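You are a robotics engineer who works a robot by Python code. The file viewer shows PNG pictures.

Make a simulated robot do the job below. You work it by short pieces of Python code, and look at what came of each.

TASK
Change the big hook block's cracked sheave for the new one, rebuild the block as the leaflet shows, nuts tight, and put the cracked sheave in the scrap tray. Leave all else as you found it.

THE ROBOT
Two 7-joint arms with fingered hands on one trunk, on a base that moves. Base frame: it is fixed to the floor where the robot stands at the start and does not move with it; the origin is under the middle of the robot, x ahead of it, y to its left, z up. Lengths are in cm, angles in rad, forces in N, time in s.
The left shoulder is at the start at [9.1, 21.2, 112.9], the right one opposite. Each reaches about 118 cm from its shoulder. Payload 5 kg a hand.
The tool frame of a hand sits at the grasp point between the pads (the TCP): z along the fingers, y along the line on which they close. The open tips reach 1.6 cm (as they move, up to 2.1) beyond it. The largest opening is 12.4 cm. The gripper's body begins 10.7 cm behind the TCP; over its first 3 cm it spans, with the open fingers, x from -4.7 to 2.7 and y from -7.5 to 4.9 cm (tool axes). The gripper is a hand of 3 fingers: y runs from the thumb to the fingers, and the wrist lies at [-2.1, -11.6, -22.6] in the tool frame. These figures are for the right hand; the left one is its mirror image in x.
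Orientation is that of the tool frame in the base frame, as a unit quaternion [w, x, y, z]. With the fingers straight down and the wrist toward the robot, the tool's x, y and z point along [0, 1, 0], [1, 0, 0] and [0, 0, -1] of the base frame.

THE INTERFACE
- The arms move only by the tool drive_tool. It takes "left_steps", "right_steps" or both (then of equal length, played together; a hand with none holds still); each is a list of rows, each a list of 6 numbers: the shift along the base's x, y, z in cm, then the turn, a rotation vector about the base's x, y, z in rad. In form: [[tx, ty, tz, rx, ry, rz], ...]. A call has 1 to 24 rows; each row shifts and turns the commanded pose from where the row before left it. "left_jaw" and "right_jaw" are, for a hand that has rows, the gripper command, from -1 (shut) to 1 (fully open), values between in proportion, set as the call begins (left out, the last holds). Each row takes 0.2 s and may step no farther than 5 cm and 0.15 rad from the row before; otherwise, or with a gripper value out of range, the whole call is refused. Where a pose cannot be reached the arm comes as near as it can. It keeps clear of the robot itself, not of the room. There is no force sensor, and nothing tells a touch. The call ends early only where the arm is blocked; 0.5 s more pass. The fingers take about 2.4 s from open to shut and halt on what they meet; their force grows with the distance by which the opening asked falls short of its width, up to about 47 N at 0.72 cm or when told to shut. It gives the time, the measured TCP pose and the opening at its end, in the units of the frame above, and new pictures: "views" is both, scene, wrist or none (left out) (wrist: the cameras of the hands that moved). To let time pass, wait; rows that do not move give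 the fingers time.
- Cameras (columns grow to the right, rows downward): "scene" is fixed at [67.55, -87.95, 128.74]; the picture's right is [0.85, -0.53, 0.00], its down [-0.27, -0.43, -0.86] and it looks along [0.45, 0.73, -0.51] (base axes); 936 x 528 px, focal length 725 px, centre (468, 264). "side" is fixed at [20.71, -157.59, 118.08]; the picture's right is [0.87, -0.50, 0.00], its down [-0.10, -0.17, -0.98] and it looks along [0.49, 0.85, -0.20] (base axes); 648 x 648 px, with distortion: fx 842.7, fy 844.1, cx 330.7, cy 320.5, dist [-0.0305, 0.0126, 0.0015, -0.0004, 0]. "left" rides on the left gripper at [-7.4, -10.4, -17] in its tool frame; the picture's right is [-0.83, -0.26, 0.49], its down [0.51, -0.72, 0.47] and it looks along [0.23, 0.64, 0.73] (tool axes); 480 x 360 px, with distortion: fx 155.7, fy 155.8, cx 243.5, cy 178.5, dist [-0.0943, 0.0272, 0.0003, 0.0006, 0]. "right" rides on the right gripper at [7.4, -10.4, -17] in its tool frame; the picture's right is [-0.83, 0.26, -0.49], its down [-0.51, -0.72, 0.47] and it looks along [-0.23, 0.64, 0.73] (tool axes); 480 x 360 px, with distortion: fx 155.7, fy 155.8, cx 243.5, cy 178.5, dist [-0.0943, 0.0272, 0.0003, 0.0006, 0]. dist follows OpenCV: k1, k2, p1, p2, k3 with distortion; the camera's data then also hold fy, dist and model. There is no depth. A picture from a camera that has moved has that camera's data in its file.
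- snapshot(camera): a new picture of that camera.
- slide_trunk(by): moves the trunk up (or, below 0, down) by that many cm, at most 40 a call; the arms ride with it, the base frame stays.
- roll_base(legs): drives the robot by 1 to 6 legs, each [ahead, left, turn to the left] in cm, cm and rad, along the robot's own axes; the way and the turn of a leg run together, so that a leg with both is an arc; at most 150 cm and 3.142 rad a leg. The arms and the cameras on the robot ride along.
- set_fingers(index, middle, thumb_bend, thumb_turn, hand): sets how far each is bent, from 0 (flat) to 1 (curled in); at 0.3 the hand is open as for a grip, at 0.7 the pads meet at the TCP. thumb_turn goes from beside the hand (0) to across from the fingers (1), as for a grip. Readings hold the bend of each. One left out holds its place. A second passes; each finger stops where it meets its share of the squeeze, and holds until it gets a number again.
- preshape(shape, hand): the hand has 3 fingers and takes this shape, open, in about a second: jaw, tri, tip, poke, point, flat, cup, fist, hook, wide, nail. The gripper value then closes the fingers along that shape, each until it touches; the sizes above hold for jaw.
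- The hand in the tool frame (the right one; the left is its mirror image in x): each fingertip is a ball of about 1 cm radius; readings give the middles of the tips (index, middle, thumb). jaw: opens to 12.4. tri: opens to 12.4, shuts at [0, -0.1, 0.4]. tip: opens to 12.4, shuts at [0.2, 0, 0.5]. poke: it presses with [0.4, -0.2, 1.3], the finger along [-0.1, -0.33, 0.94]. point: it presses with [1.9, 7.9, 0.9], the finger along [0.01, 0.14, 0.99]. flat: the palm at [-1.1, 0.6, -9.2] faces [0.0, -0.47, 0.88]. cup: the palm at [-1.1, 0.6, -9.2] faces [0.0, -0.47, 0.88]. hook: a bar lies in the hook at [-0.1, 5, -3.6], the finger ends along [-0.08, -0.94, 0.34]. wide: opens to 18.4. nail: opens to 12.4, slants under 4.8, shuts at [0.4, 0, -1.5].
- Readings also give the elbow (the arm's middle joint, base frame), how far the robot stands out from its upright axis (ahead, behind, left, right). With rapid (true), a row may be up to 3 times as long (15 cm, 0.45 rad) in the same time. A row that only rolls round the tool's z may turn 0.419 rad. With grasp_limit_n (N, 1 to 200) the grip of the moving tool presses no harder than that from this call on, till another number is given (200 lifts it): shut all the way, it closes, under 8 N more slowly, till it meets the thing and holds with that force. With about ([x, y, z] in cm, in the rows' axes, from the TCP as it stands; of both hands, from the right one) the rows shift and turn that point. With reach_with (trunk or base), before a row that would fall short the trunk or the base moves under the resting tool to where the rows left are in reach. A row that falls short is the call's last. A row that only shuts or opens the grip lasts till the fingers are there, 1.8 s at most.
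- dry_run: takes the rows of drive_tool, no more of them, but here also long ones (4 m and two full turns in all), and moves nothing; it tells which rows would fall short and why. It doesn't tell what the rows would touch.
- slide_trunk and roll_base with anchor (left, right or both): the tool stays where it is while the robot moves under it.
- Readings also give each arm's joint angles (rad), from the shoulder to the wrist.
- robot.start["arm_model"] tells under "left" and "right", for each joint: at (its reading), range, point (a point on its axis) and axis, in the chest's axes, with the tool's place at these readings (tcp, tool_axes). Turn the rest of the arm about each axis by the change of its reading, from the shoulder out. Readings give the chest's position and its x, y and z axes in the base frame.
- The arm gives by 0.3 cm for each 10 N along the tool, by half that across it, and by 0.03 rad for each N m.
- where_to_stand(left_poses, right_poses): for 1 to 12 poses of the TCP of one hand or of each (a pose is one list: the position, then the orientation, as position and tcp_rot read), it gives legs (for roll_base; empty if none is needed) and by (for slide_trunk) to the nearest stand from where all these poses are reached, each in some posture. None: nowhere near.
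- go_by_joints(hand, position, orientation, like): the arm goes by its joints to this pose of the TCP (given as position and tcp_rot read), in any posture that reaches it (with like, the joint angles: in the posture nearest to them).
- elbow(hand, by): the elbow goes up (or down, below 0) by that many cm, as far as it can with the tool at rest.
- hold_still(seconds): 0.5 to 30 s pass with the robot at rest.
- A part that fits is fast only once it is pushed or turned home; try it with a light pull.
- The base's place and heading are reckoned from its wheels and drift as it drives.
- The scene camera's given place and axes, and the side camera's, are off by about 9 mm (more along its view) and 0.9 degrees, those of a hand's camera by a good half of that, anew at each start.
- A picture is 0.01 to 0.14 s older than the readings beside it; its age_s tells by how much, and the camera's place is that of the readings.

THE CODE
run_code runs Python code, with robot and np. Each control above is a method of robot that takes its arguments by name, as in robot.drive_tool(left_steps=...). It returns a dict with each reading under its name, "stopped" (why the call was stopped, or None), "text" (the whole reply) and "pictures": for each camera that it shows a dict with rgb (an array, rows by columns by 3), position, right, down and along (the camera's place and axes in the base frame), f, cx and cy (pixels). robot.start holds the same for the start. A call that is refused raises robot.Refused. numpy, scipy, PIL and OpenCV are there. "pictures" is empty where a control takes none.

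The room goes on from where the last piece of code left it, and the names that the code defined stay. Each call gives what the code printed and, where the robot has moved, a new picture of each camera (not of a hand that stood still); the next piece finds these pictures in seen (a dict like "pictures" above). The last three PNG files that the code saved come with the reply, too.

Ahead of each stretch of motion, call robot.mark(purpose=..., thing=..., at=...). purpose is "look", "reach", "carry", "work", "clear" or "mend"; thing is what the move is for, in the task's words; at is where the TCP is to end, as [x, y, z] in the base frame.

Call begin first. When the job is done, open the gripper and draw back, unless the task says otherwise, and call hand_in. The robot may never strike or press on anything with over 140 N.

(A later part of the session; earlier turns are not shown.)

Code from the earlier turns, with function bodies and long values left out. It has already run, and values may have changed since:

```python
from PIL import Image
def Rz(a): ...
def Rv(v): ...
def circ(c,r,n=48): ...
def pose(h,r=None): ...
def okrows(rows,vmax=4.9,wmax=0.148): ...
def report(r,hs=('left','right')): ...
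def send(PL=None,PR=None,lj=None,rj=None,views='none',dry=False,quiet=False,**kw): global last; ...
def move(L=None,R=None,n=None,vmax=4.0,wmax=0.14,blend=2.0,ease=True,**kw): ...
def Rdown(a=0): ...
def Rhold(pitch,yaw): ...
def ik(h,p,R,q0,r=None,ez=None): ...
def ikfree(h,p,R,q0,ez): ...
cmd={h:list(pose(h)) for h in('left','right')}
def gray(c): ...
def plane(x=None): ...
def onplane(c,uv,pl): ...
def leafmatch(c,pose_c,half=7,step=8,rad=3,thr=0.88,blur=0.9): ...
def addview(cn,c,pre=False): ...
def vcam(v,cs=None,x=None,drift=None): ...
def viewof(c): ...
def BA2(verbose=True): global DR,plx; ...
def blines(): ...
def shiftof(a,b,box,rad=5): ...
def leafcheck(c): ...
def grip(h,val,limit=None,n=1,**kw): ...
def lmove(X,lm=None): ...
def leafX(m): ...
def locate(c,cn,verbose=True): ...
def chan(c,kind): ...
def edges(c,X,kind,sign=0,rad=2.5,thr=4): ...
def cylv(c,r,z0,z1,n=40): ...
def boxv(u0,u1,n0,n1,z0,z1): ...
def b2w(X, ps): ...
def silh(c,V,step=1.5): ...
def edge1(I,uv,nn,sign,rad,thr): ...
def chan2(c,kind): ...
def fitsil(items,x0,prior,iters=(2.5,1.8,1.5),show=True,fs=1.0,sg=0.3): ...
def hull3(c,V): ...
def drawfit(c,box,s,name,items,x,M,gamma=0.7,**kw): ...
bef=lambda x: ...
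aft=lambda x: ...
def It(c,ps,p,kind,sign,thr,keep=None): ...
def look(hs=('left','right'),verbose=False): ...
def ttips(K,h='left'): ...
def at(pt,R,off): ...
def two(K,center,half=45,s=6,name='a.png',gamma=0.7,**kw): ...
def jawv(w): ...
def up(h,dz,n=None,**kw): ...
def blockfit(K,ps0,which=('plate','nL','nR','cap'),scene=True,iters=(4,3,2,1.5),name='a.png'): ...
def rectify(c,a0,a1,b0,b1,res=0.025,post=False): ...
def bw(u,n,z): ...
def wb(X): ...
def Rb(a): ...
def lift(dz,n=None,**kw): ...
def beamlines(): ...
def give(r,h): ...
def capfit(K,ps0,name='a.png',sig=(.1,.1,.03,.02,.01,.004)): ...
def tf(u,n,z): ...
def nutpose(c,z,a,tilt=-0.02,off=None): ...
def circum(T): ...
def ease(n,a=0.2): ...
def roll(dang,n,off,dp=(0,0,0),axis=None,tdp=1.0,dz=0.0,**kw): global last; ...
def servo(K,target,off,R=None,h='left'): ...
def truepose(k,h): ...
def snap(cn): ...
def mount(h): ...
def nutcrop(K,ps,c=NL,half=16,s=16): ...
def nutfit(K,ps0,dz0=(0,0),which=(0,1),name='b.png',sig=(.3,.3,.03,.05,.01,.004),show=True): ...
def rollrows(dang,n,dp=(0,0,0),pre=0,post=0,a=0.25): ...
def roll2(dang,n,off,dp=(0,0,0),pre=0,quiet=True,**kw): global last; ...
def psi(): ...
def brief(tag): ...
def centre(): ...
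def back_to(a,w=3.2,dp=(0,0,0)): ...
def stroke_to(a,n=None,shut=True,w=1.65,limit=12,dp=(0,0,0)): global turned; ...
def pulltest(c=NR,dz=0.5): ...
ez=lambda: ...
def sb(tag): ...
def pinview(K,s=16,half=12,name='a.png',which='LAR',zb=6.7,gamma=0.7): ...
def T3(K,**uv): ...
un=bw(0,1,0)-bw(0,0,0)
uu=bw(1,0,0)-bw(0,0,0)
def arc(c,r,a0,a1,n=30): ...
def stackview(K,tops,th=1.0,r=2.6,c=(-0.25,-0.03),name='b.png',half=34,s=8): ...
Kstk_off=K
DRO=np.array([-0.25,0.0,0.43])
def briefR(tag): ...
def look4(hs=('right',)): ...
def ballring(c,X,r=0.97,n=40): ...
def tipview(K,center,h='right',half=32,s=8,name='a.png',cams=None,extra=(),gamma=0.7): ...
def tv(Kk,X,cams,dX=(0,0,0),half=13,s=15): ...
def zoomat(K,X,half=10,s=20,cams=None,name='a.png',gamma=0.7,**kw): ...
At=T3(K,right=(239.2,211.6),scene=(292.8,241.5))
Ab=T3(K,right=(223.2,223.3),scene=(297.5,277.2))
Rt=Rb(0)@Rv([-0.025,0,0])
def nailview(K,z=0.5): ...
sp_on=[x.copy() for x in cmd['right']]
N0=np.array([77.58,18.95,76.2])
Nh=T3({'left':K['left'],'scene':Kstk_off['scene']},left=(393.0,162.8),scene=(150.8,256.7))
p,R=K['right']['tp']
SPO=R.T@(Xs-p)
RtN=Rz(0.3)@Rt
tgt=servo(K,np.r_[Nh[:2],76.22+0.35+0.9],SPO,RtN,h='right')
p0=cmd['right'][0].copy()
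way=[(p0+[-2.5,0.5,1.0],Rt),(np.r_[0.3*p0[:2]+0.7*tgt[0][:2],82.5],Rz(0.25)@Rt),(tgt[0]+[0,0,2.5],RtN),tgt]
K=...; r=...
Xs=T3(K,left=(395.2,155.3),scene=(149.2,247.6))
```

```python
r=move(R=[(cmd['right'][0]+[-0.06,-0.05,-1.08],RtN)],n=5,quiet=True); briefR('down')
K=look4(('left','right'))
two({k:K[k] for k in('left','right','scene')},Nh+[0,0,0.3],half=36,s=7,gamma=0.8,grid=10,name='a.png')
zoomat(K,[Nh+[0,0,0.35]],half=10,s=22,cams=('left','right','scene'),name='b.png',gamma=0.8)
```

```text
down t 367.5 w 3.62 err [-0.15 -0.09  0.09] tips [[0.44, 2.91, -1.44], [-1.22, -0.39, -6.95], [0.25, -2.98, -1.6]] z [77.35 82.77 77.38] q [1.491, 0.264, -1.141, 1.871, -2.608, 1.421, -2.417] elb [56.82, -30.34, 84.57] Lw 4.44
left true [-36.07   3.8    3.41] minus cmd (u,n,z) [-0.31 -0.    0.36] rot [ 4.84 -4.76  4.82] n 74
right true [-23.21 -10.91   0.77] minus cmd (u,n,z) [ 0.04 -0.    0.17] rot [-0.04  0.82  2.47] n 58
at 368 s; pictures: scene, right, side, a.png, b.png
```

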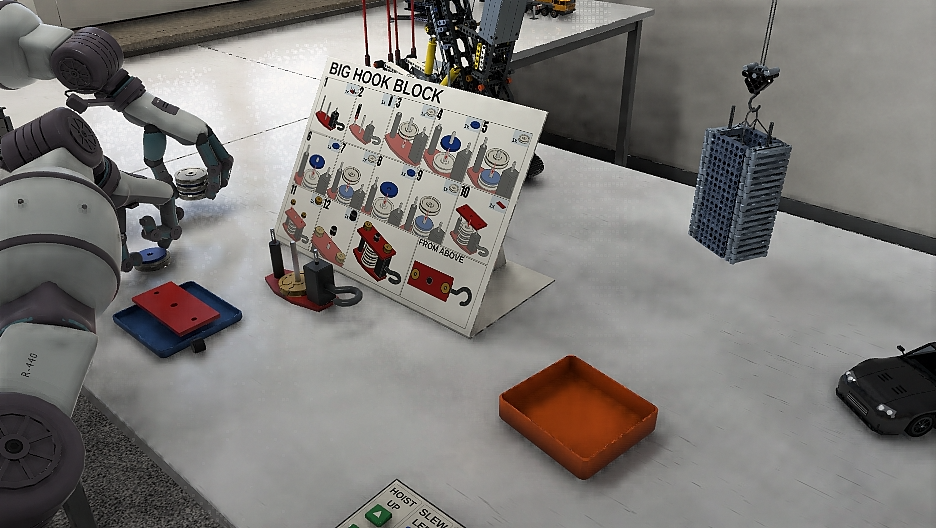

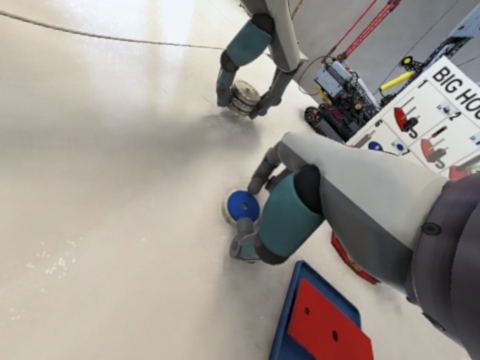

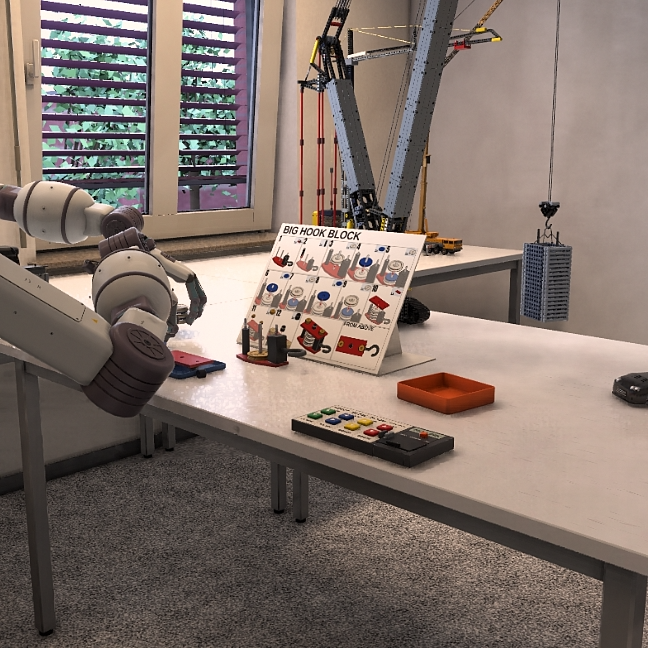

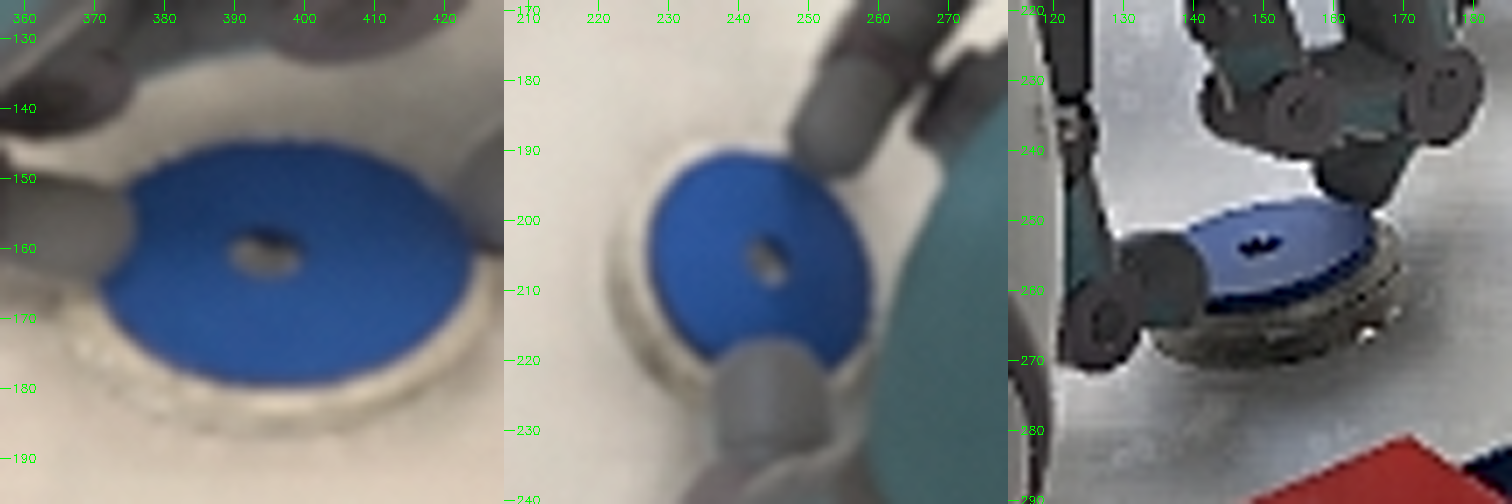

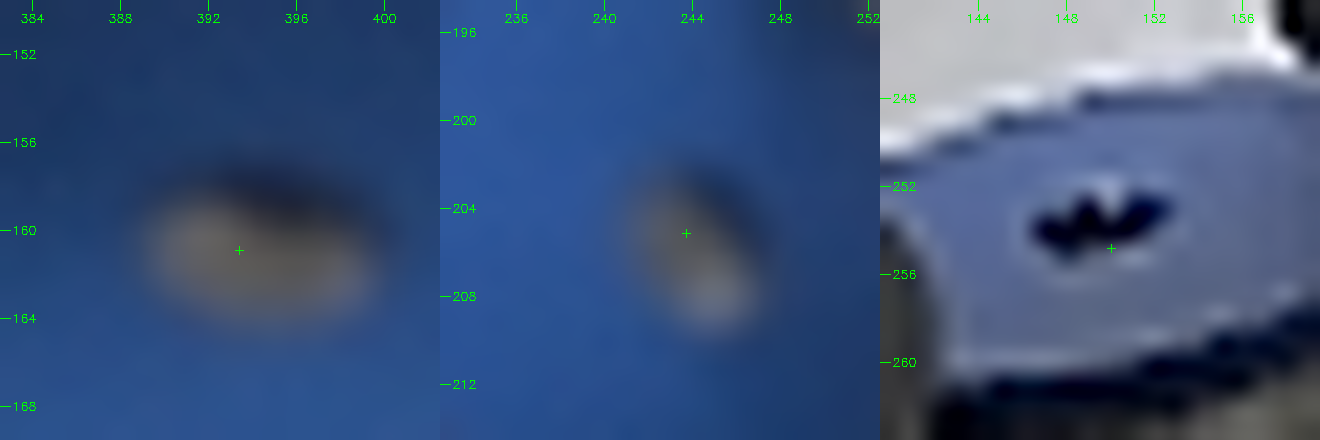

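```python
Xs=T3(K,left=(394.5,160.6),scene=(149.5,253.7)); d=Xs-Nh; print(d)
r=move(R=[(cmd['right'][0]+[-d[0],-d[1],-(d[2]-0.37)],RtN)],n=2,quiet=True); briefR('down')
K=look4(('left','right'))
zoomat(K,[Nh+[0,0,0.35]],half=10,s=22,cams=('left','right','scene'),name='b.png',gamma=0.8)
two({k:K[k] for k in('left','right','scene')},Nh+[0,0,0.3],half=36,s=7,gamma=0.8,grid=10,name='a.png',lines=[circ(Nh+[0,0,0.35],2.25)])
```

```text
[77.45 19.25 76.5 ] blk [-23.57 -10.28   1.16] [[-0.3, -0.1], [-0.2, 0.1]]
[-0.06  0.04  0.53]
down t 368.4 w 3.62 err [-0.28 -0.03  0.25] tips [[0.44, 2.91, -1.44], [-1.22, -0.39, -6.95], [0.25, -2.98, -1.6]] z [77.35 82.77 77.38] q [1.491, 0.265, -1.141, 1.869, -2.608, 1.417, -2.419] elb [56.74, -30.68, 84.67] Lw 4.45
left true [-36.07   3.78   3.42] minus cmd (u,n,z) [-0.32 -0.02  0.37] rot [ 4.88 -4.91  4.91] n 74
right true [-23.14 -10.93   0.71] minus cmd (u,n,z) [ 0.05 -0.06  0.27] rot [0.46 1.35 2.79] n 58
at 368 s; pictures: scene, side, b.png, a.png
```

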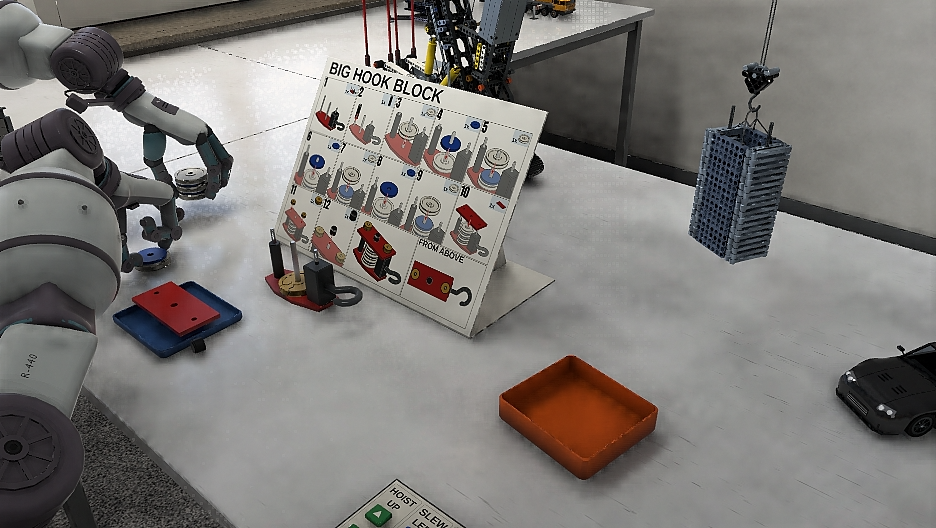

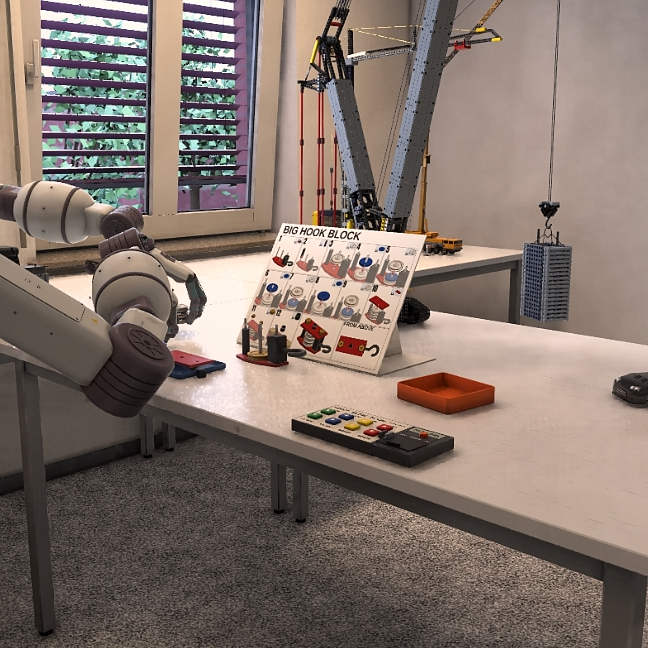

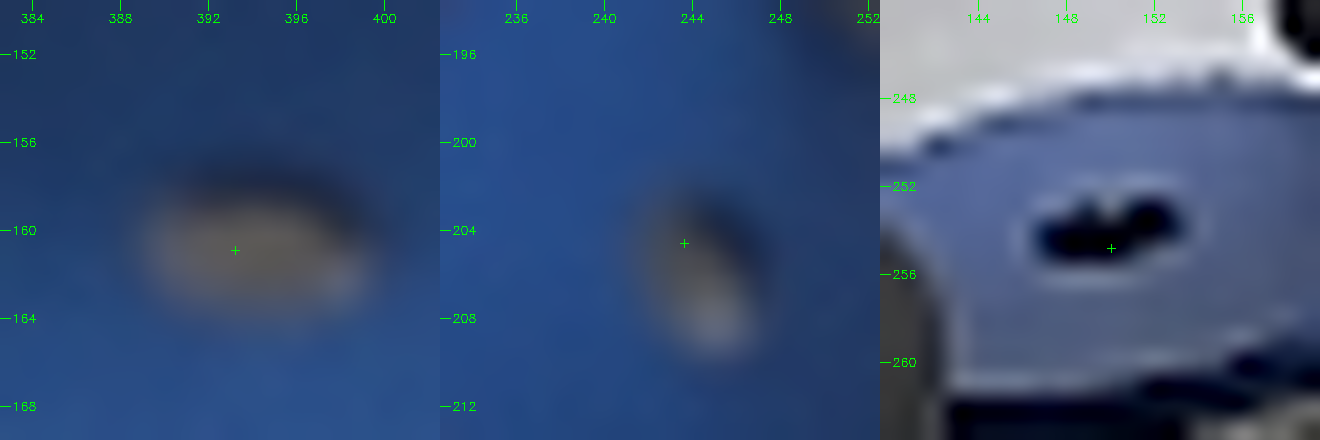

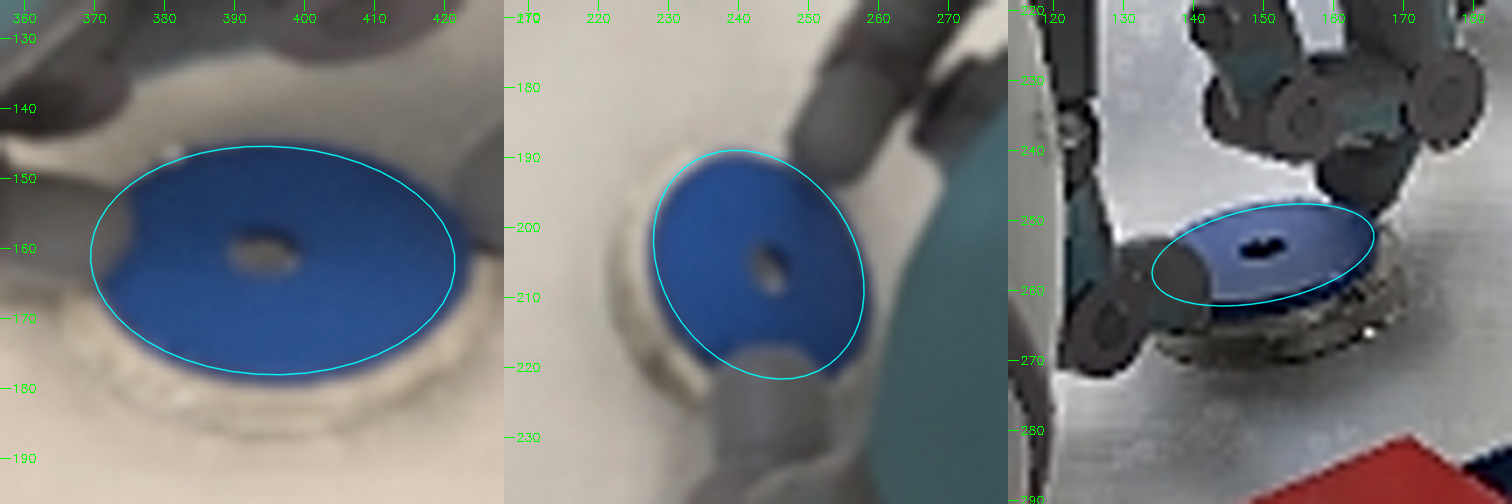

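```python
robot.mark(purpose='clear',thing='blue spacer',at=[float(v) for v in cmd['right'][0]+[0,0,3]])
p0=cmd['right'][0].copy()
r=send(PR=[(p0+[0,0,0.1],RtN)],quiet=True)
r=send(PR=[(p0+[0,0,z],RtN) for z in (0.1,0.1,0.15,0.5,1.5,3.0)],rj=jawv(4.5),quiet=True); briefR('up')
K=look4(('left','right'))
zoomat(K,[Nh+[0,0,0.45]],half=10,s=22,cams=('left','right','scene'),name='b.png',gamma=0.8)
two({k:K[k] for k in('left','right','scene')},Nh+[0,0,0.3],half=36,s=7,gamma=0.8,grid=10,name='a.png',lines=[circ(Nh+[0,0,0.45],2.25),circ(Nh,2.65)])
KNsp=K
```

```text
up t 371.3 w 4.5 err [-0.26 -0.09  0.11] tips [[0.28, 3.26, -1.5], [-1.28, -0.38, -5.74], [0.37, -3.32, -1.65]] z [80.27 84.42 80.28] q [1.518, 0.257, -1.117, 1.89, -2.578, 1.463, -2.419] elb [57.56, -30.36, 85.47] Lw 4.6
left true [-36.07   3.79   3.42] minus cmd (u,n,z) [-0.31 -0.01  0.37] rot [ 4.98 -4.89  4.94] n 74
right true [-23.09 -11.04   3.6 ] minus cmd (u,n,z) [ 0.1  -0.17  0.16] rot [0.06 2.11 2.13] n 44
at 371 s; pictures: scene, right, side, b.png, a.png
```

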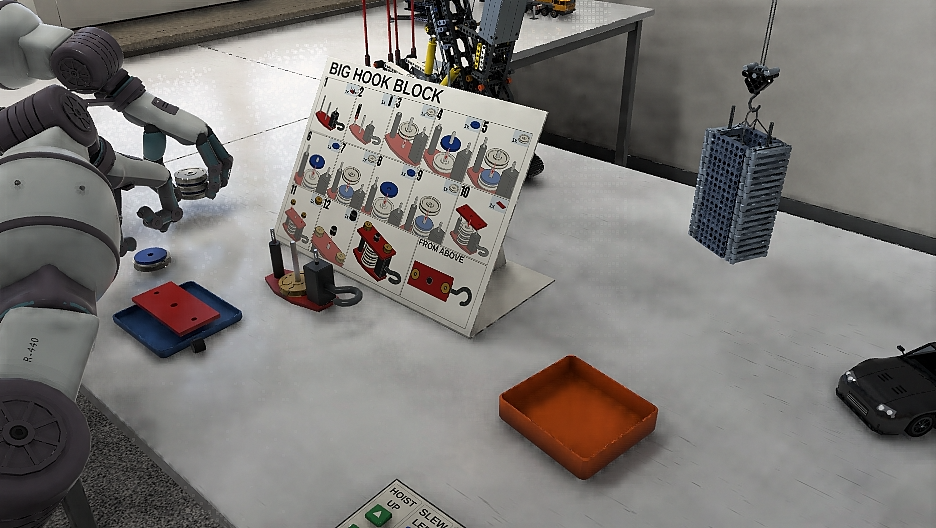

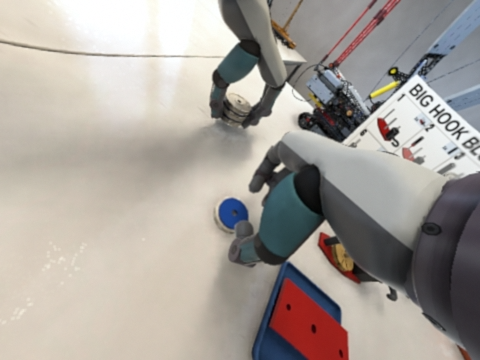

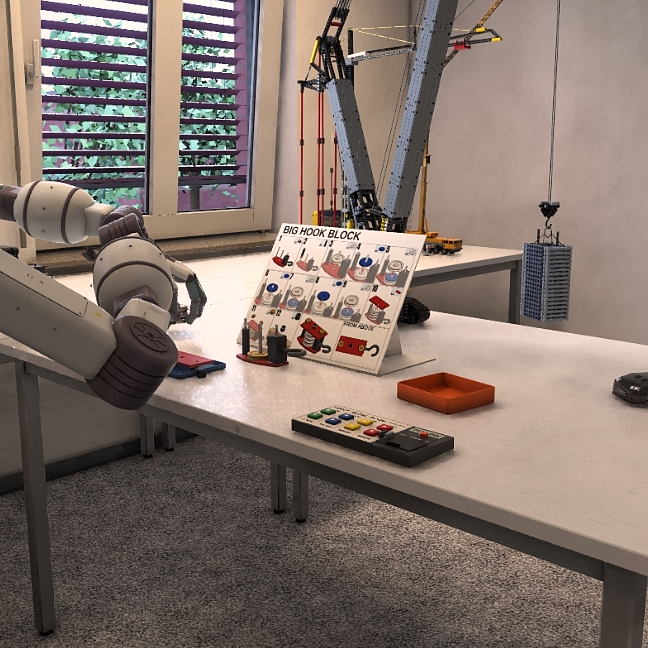

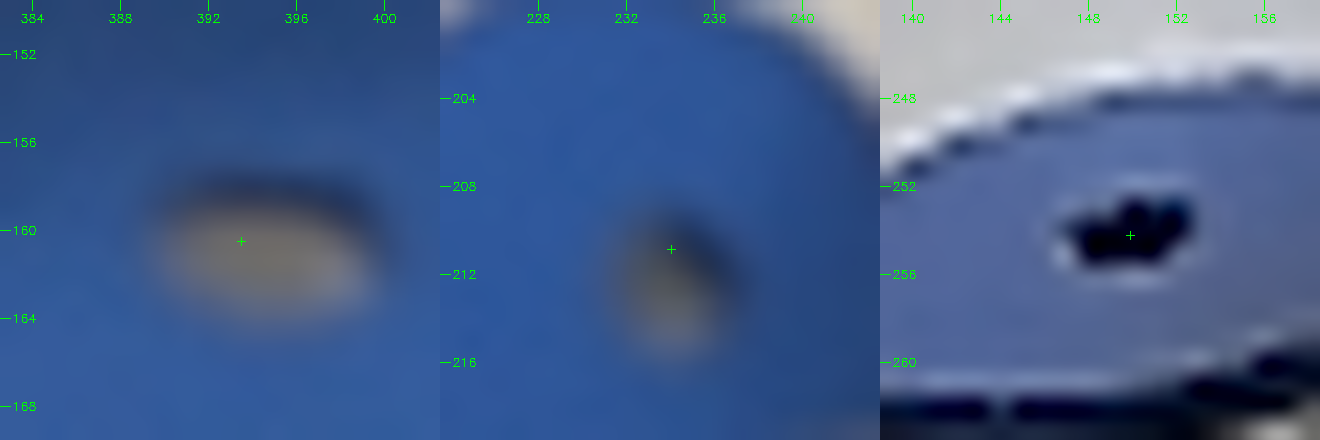

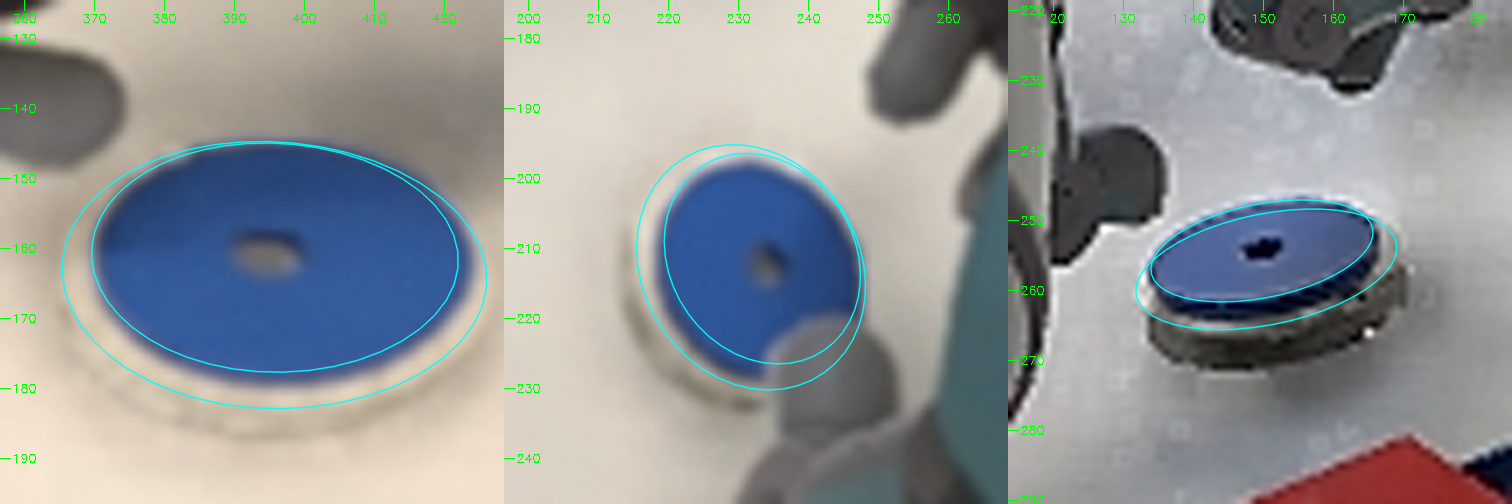

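```python
Rt=Rb(0)@Rv([0.012,0,0])
OFFR=np.array([-0.2,-0.03,0.15])
axy=np.r_[Ab[:2]*0.6+At[:2]*0.4]
top=(at(np.r_[axy,84.6],Rt,DRO)-OFFR,Rt)
robot.mark(purpose='reach',thing='cracked sheave',at=[float(v) for v in top[0]-[0,0,7.8]])
p0=cmd['right'][0].copy()
way=[(p0+[1,-1,4],RtN),(np.r_[0.3*p0[:2]+0.7*top[0][:2],85.5],Rz(0.08)@Rt),top]
r=move(R=way,n=11,blend=2.5,quiet=True)
last=robot.preshape(shape='jaw',hand='right')
r=move(R=[(top[0]+[0,0,-1.5],Rt),(top[0]+[0,0,-5.6],Rt)],n=8,rj=jawv(6.2),grasp_limit_n=10,quiet=True); briefR('down')
K=look4(('left','right')); print(wb(ttips(K,'right')))
zoomat(K,[At,Ab-[0,0,0.45]],half=10,s=22,cams=('right','scene','side'),name='b.png')
tipview(K,Ab,half=36,s=7,cams=('right','scene','side'));
```

```text
down t 376.8 w 6.24 err [-0.26  0.01  0.21] tips [[0.85, 4.01, 0.5], [-1.58, 4.0, 0.5], [0.01, -4.14, 0.42]] z [78.94 78.93 79.13] q [1.564, 0.433, -0.955, 1.67, -2.494, 1.403, -2.491] elb [57.01, -38.71, 88.93] Lw 4.6
left true [-36.08   3.79   3.41] minus cmd (u,n,z) [-0.32 -0.01  0.36] rot [ 5.27 -4.58  5.07] n 64
right true [-0.56 -1.23  4.4 ] minus cmd (u,n,z) [-0.04 -0.05  0.27] rot [-5.21 -0.24  1.86] n 243
[[-1.3   4.    3.87]
 [ 1.13  3.99  3.88]
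 [-0.45 -4.15  4.06]]
at 377 s; pictures: scene, right, side, b.png, a.png
```

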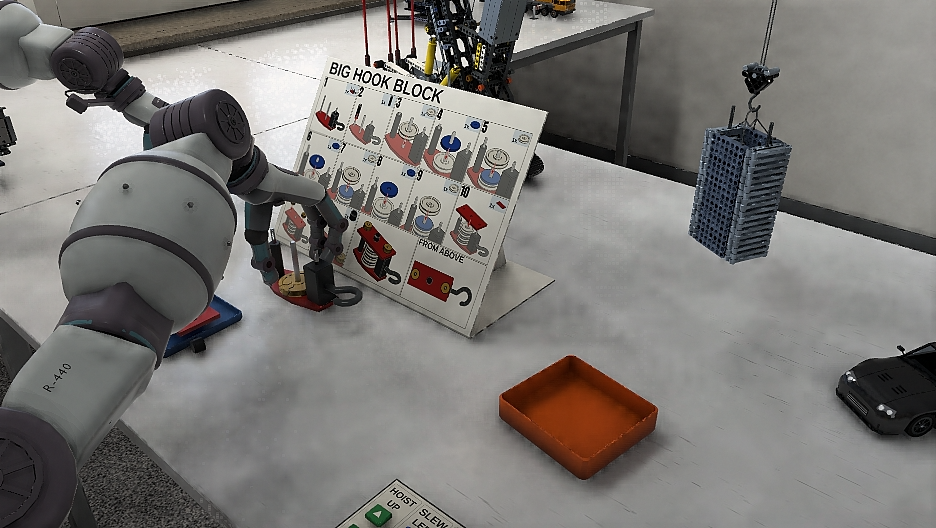

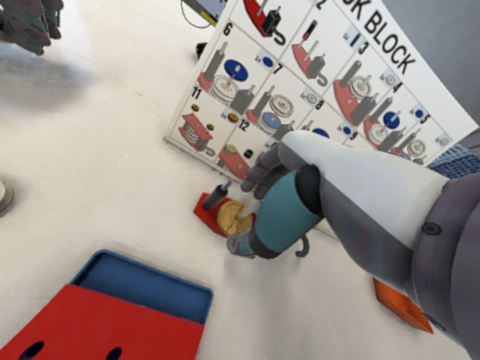

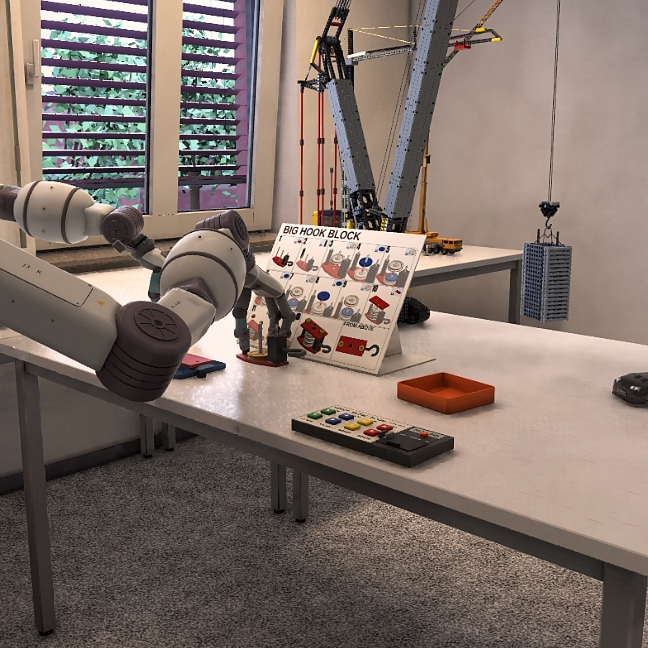

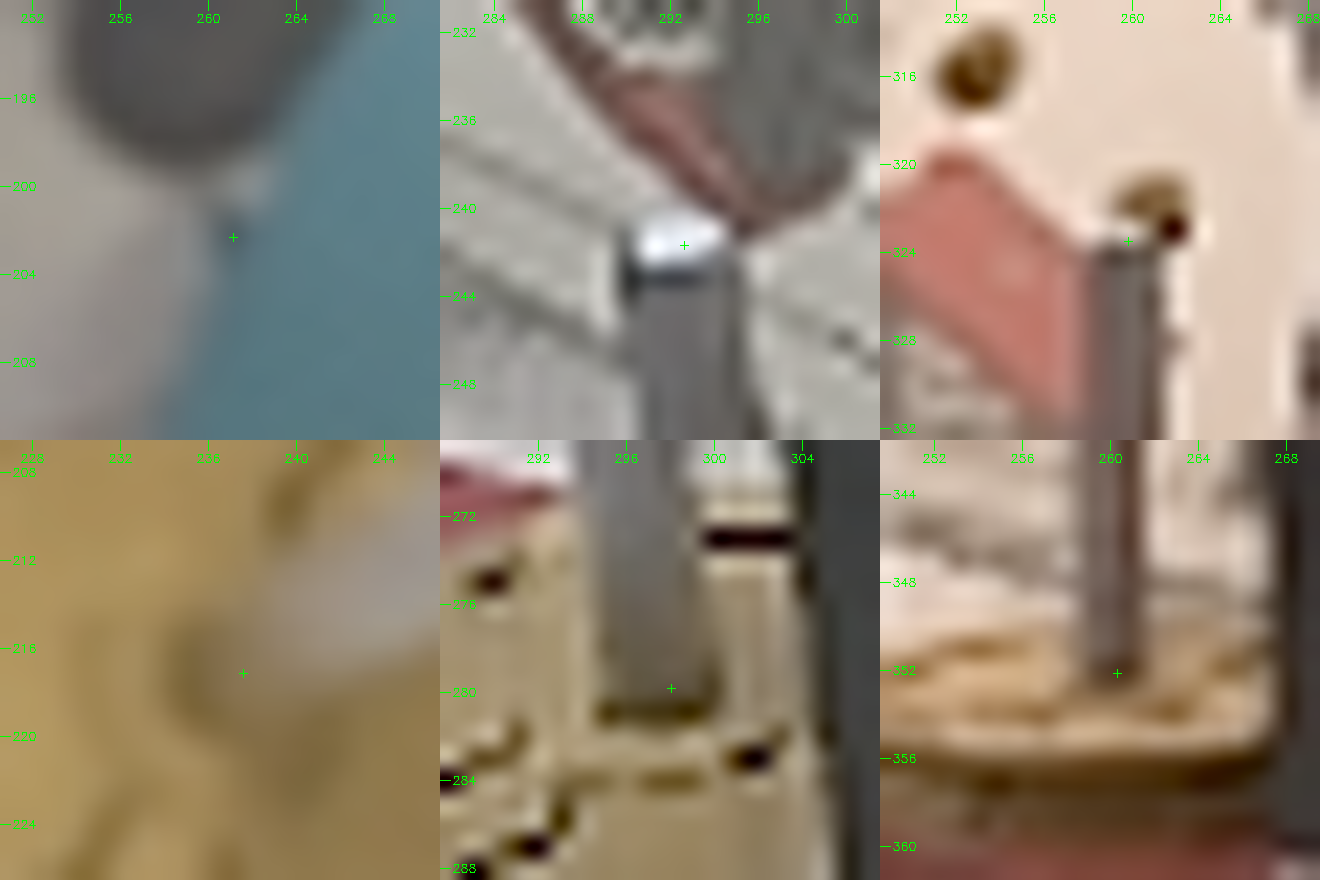

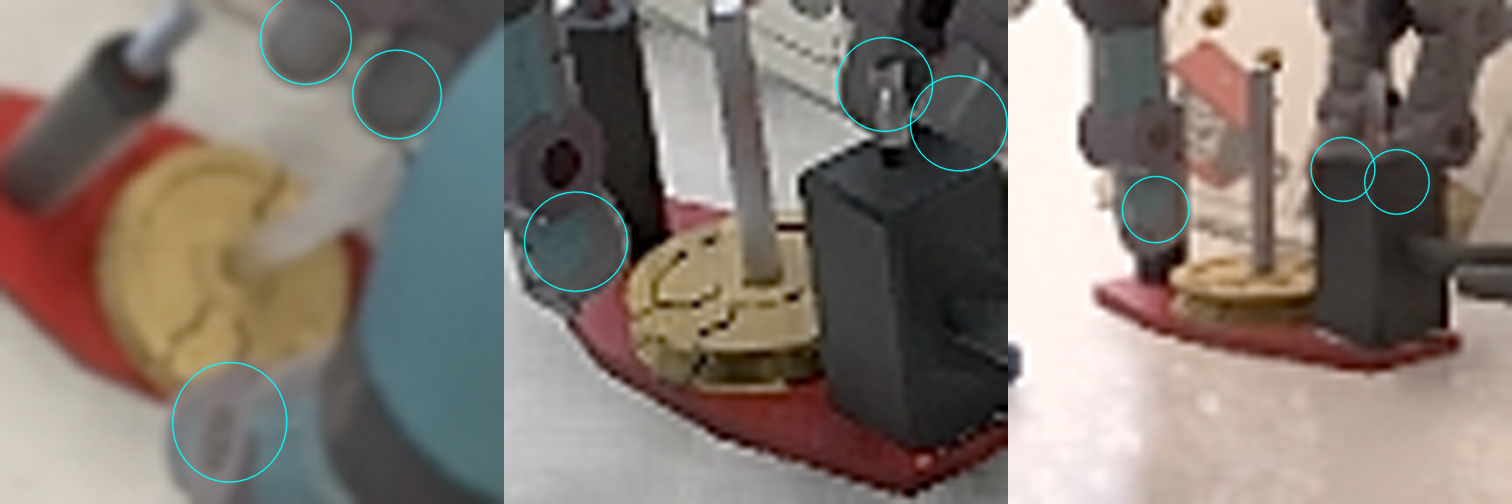

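```python
r=move(R=[(cmd['right'][0]-0.25*un-0.05*uu+[0,0,-2.27],Rt)],n=5,quiet=True); briefR('down')
K=look4(); print(wb(ttips(K,'right')))
r=grip('right',jawv(4.25),limit=10,n=3,quiet=True); briefR('grip')
K=look4(); print(wb(ttips(K,'right')),circum(wb(ttips(K,'right'))))
a=tipview(K,Ab,half=32,s=8,name=None); S1_on=[x.copy() for x in cmd['right']]; KS1_on=K
if 4.3<last['right_grip_width']<5.3:
    robot.mark(purpose='carry',thing='cracked sheave',at=[87.0,-18.0,76.7])
    p0=cmd['right'][0].copy()
    r=send(PR=[(p0+[0,0,z],Rt) for z in (0.15,0.4,0.8,1.2)],quiet=True); briefR('lift')
    K=look4(); a=np.vstack([a,tipview(K,Ab,half=32,s=8,name=None)])
Image.fromarray(a).save('a.png')
```

```text
down t 378.1 w 6.24 err [-0.   -0.01  0.07] tips [[0.85, 4.01, 0.5], [-1.58, 4.0, 0.5], [0.01, -4.14, 0.42]] z [76.53 76.52 76.72] q [1.539, 0.438, -0.972, 1.662, -2.512, 1.37, -2.485] elb [56.34, -38.62, 88.56] Lw 4.6
right true [-0.54 -1.38  2.03] minus cmd (u,n,z) [0.03 0.05 0.17] rot [-5.07 -1.45  1.82] n 282
[[-1.27  3.86  1.5 ]
 [ 1.16  3.86  1.52]
 [-0.42 -4.29  1.69]]
grip t 379.7 w 4.6 err [0.03 0.03 0.09] tips [[0.82, 3.19, 0.52], [-1.55, 3.17, 0.48], [-0.07, -3.42, 0.34]] z [76.54 76.58 76.8 ] q [1.539, 0.438, -0.972, 1.662, -2.512, 1.368, -2.487] elb [56.34, -38.62, 88.56] Lw 4.6
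right true [-0.57 -1.33  2.05] minus cmd (u,n,z) [0.   0.09 0.18] rot [-4.75 -2.37  3.28] n 280
[[-1.27  3.08  1.51]
 [ 1.1   3.07  1.56]
 [-0.36 -3.52  1.77]] (array([-0.1 , -0.12,  1.61]), np.float64(3.410536685214541))
lift t 380.9 w 4.54 err [-0.17 -0.05  0.13] tips [[0.82, 3.19, 0.52], [-1.68, 3.16, 0.42], [-0.07, -3.42, 0.34]] z [77.77 77.87 78.05] q [1.553, 0.442, -0.967, 1.672, -2.499, 1.388, -2.484] elb [56.62, -38.96, 88.81] Lw 4.6
right true [-0.55 -1.48  3.3 ] minus cmd (u,n,z) [ 0.03 -0.06  0.24] rot [-4.91 -1.14  1.67] n 266
at 381 s; pictures: scene, right, side, a.png
```

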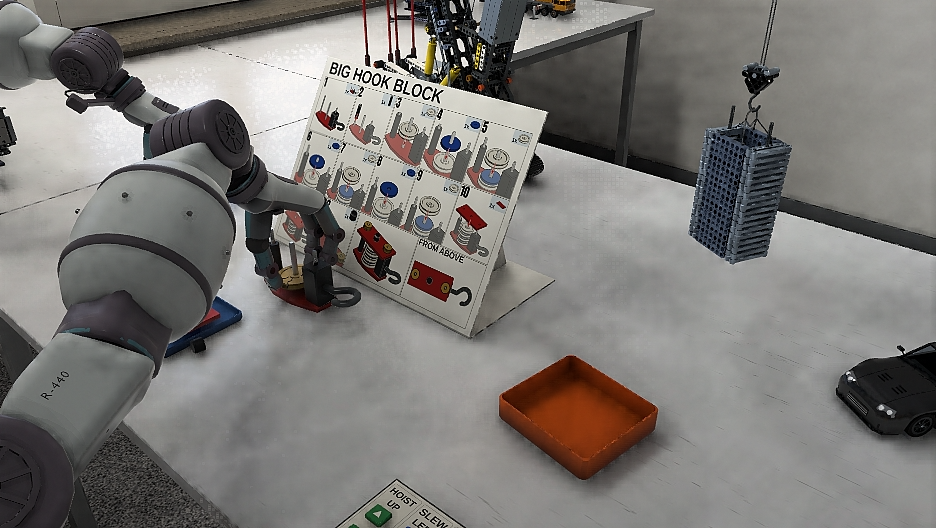

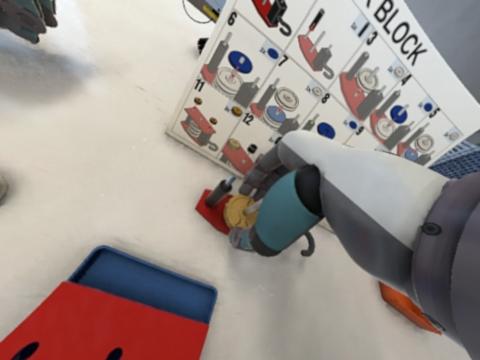

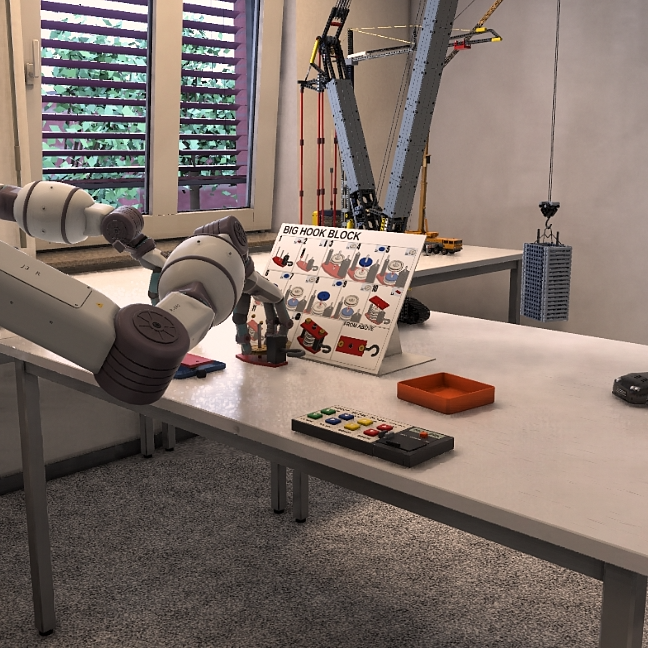

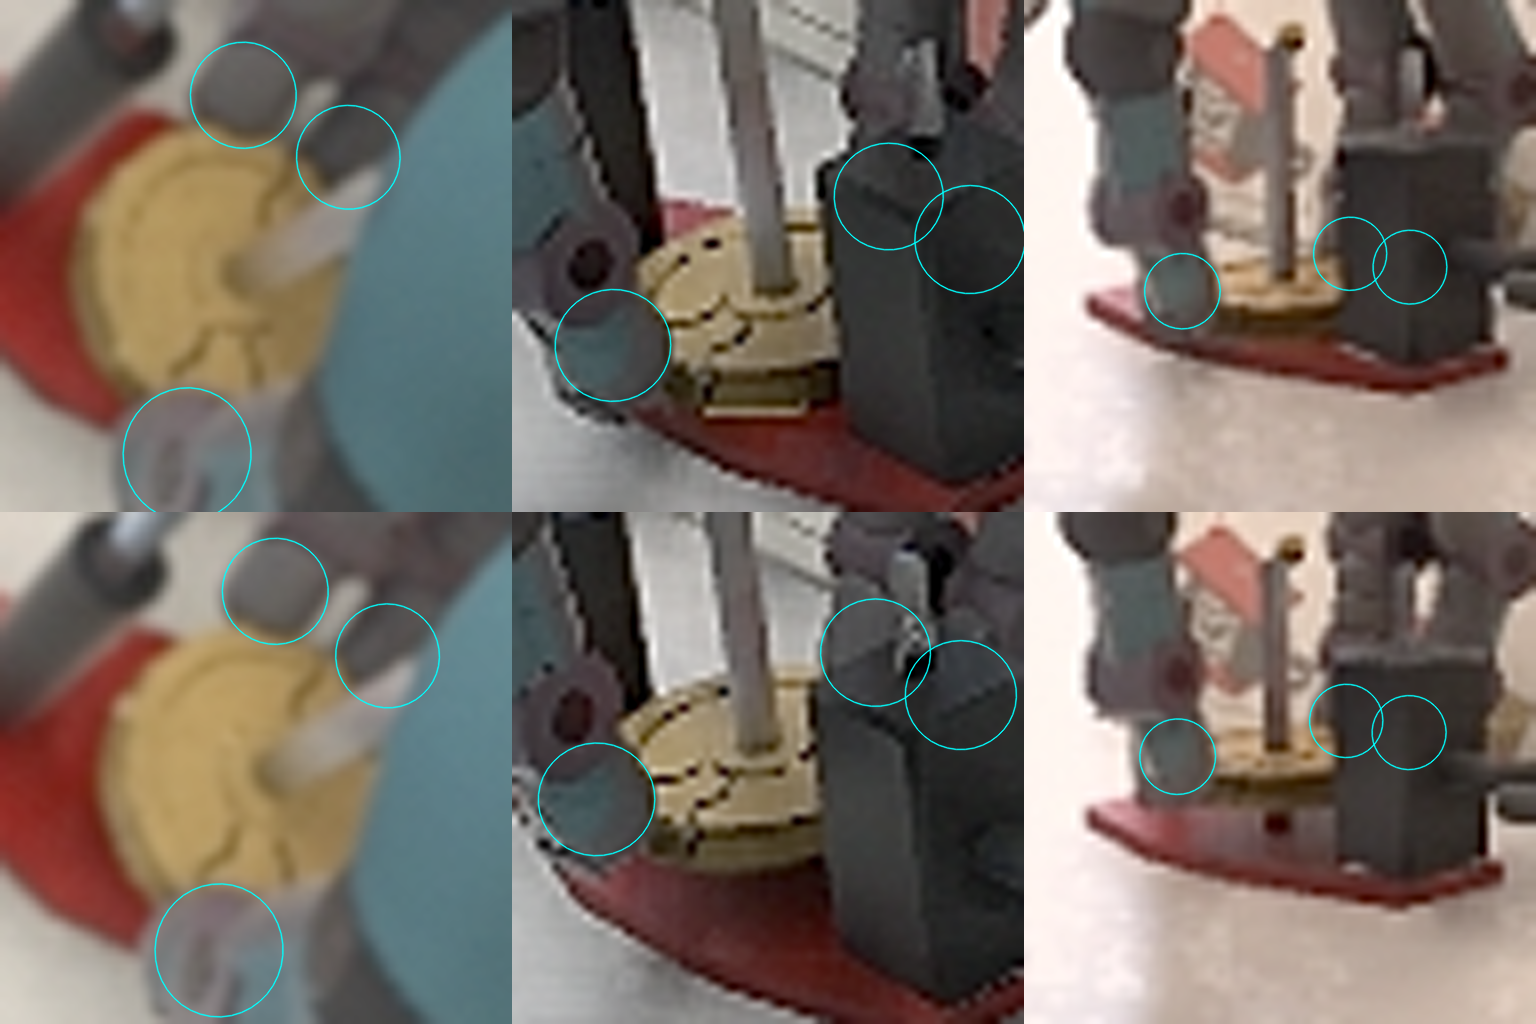

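```python
r=up('right',6.9,n=13,quiet=True); briefR('lift')
K=look4(('right',)); print(wb(ttips(K,'right')))
KS1_off=K; S1_off=[x.copy() for x in cmd['right']]
two(K,Ab+[0,0,4.5],half=42,s=6,gamma=0.7,grid=10,name='a.png')
zoomat(K,[Ab+[0,0,7.75]],half=10,s=22,cams=('right','scene','side'),name='b.png')
```

```text
lift t 383.8 w 4.32 err [-0.15 -0.09  0.2 ] tips [[0.74, 3.05, 0.45], [-1.64, 3.02, 0.55], [0.02, -3.18, 0.28]] z [84.82 84.71 85.08] q [1.632, 0.433, -0.934, 1.698, -2.438, 1.48, -2.485] elb [58.76, -38.76, 91.8] Lw 4.6
right true [-0.55 -1.42 10.24] minus cmd (u,n,z) [0.02 0.   0.27] rot [-4.57 -0.92  2.64] n 182
[[-1.23  2.82  9.77]
 [ 1.15  2.8   9.68]
 [-0.5  -3.4  10.02]]
at 384 s; pictures: scene, right, side, a.png, b.png
```

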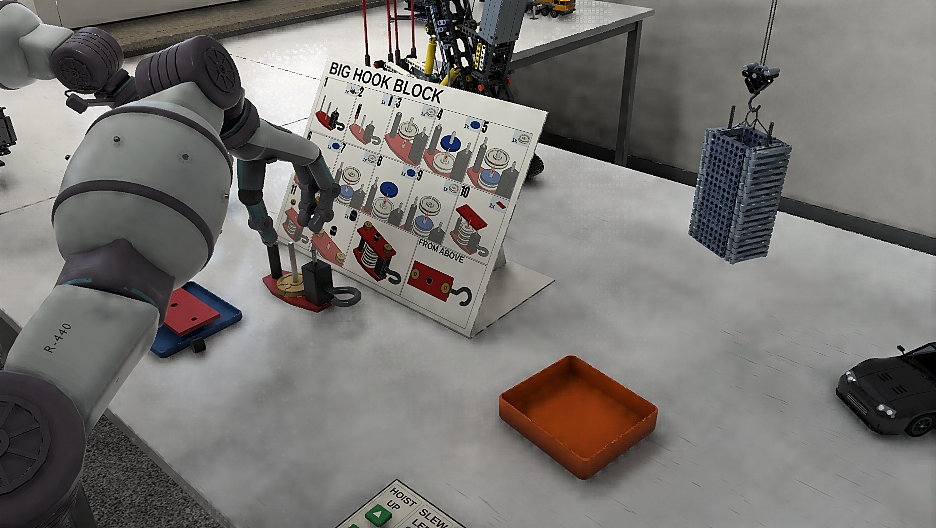

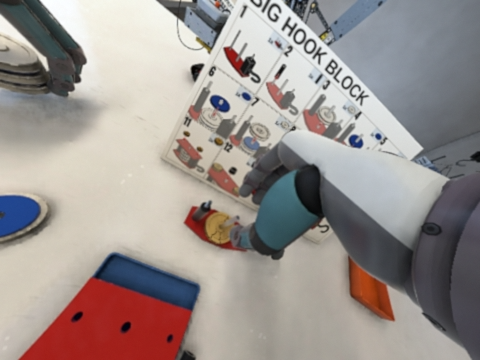

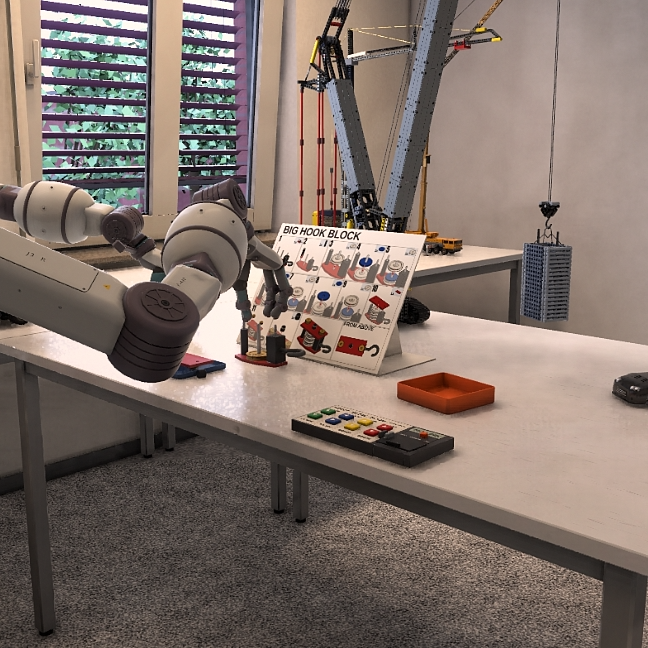

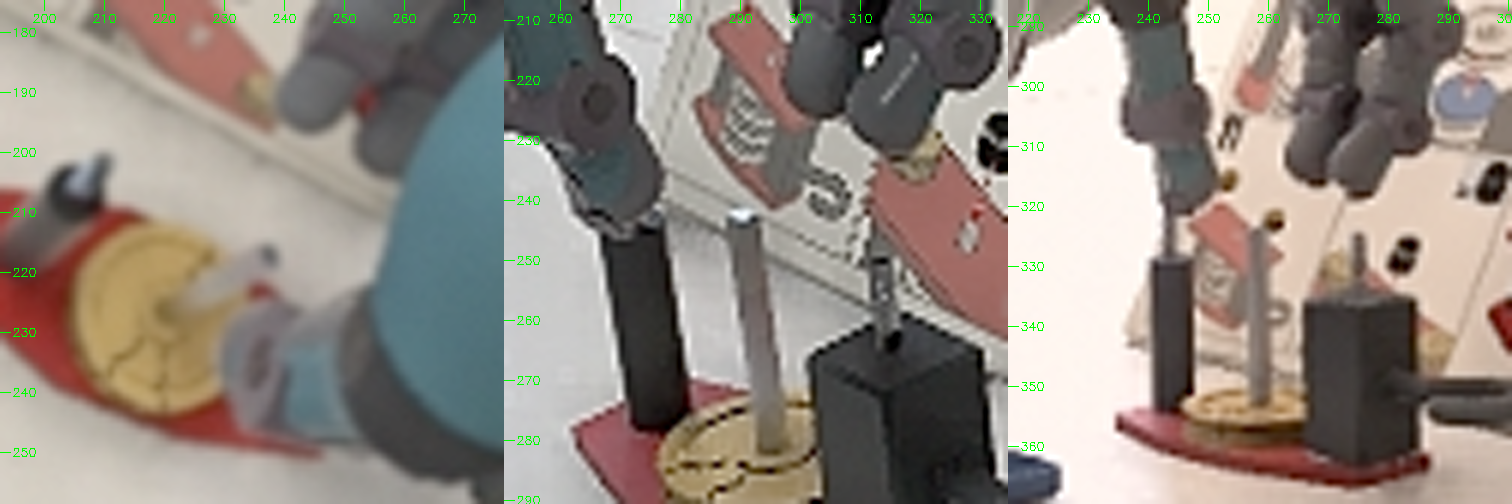

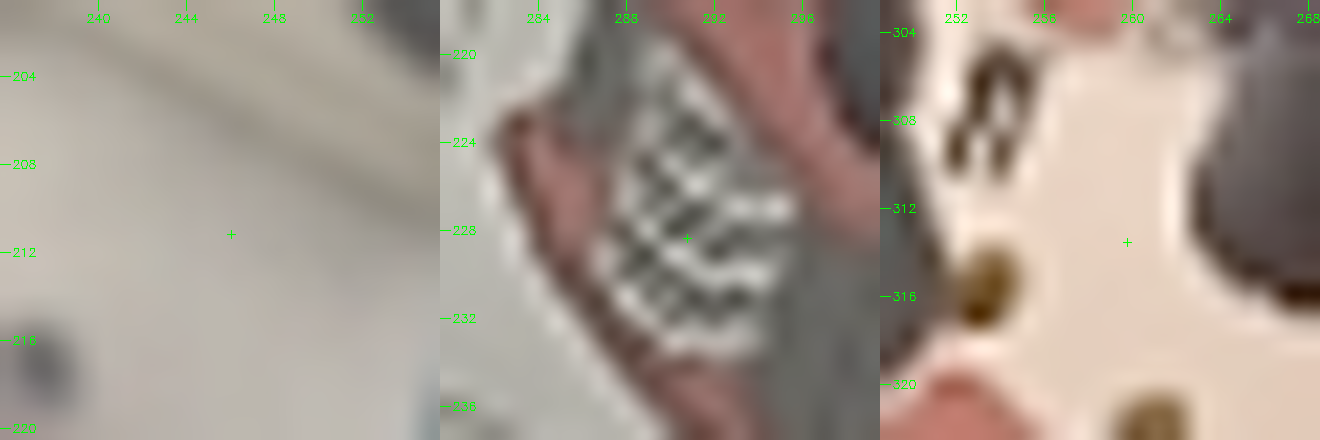

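```python
robot.mark(purpose='mend',thing='cracked sheave',at=[93.4,-0.4,76.0])
last=robot.preshape(shape='nail',hand='right')
At=T3(K,right=(237.2,217.3),scene=(290.3,242.7)); Ab=T3(K,right=(220.7,227.2),scene=(295.2,281.3))
Rt=Rb(0)@Rv([-0.025,0,0])
NAIL=np.array([0.36,-0.02,-0.38])   # middle between the two nail edges, tool frame
axy=Ab[:2]*0.6+At[:2]*0.4
tgt=(at(np.r_[axy,77.3],Rt,NAIL)-OFFR,Rt); print(tgt[0],sp_on[0],sp_on[0]+sp_on[1]@NAIL+OFFR)
r=move(R=[(np.r_[tgt[0][:2],84.3],Rt)],n=5,rj=jawv(5.2),grasp_limit_n=8,quiet=True)
r=move(R=[tgt],n=8,quiet=True); briefR('down')
K=look4(('left','right')); print(wb(ttips(K,'right')))
nailview(K,0.8)
```

```text
[93.37 -0.4  82.81] blk [-0.29 -0.53  7.68] [[0.1, -0.1], [-0.1, 0.1]]
[93.27 -0.43 76.64] blk [-0.24 -0.61  1.52] [[0.1, -0.1], [-0.1, 0.1]]
[93.64 -0.73 76.77] [93.85 -0.83 76.18] [93.53 -0.52 76.72]
down t 388.2 w 5.17 err [-0.35 -0.08 -0.12] tips [[0.33, 3.6, -1.25], [-1.36, -0.37, -5.72], [0.32, -3.63, -1.31]] z [77.97 82.35 77.89] q [1.515, 0.457, -0.962, 1.688, -2.539, 1.34, -2.482] elb [55.46, -39.61, 87.82] Lw 4.45
left true [-36.07   3.79   3.41] minus cmd (u,n,z) [-0.31 -0.01  0.36] rot [ 5.28 -4.85  5.22] n 65
right true [ 0.01 -1.7   1.7 ] minus cmd (u,n,z) [ 0.   -0.11  0.08] rot [-4.92  3.18  2.3 ] n 269
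[[-0.2   3.12  3.05]
 [ 1.48 -0.94  7.44]
 [-0.17 -4.11  2.96]]
at 388 s; pictures: scene, right, side, a.png, b.png
```

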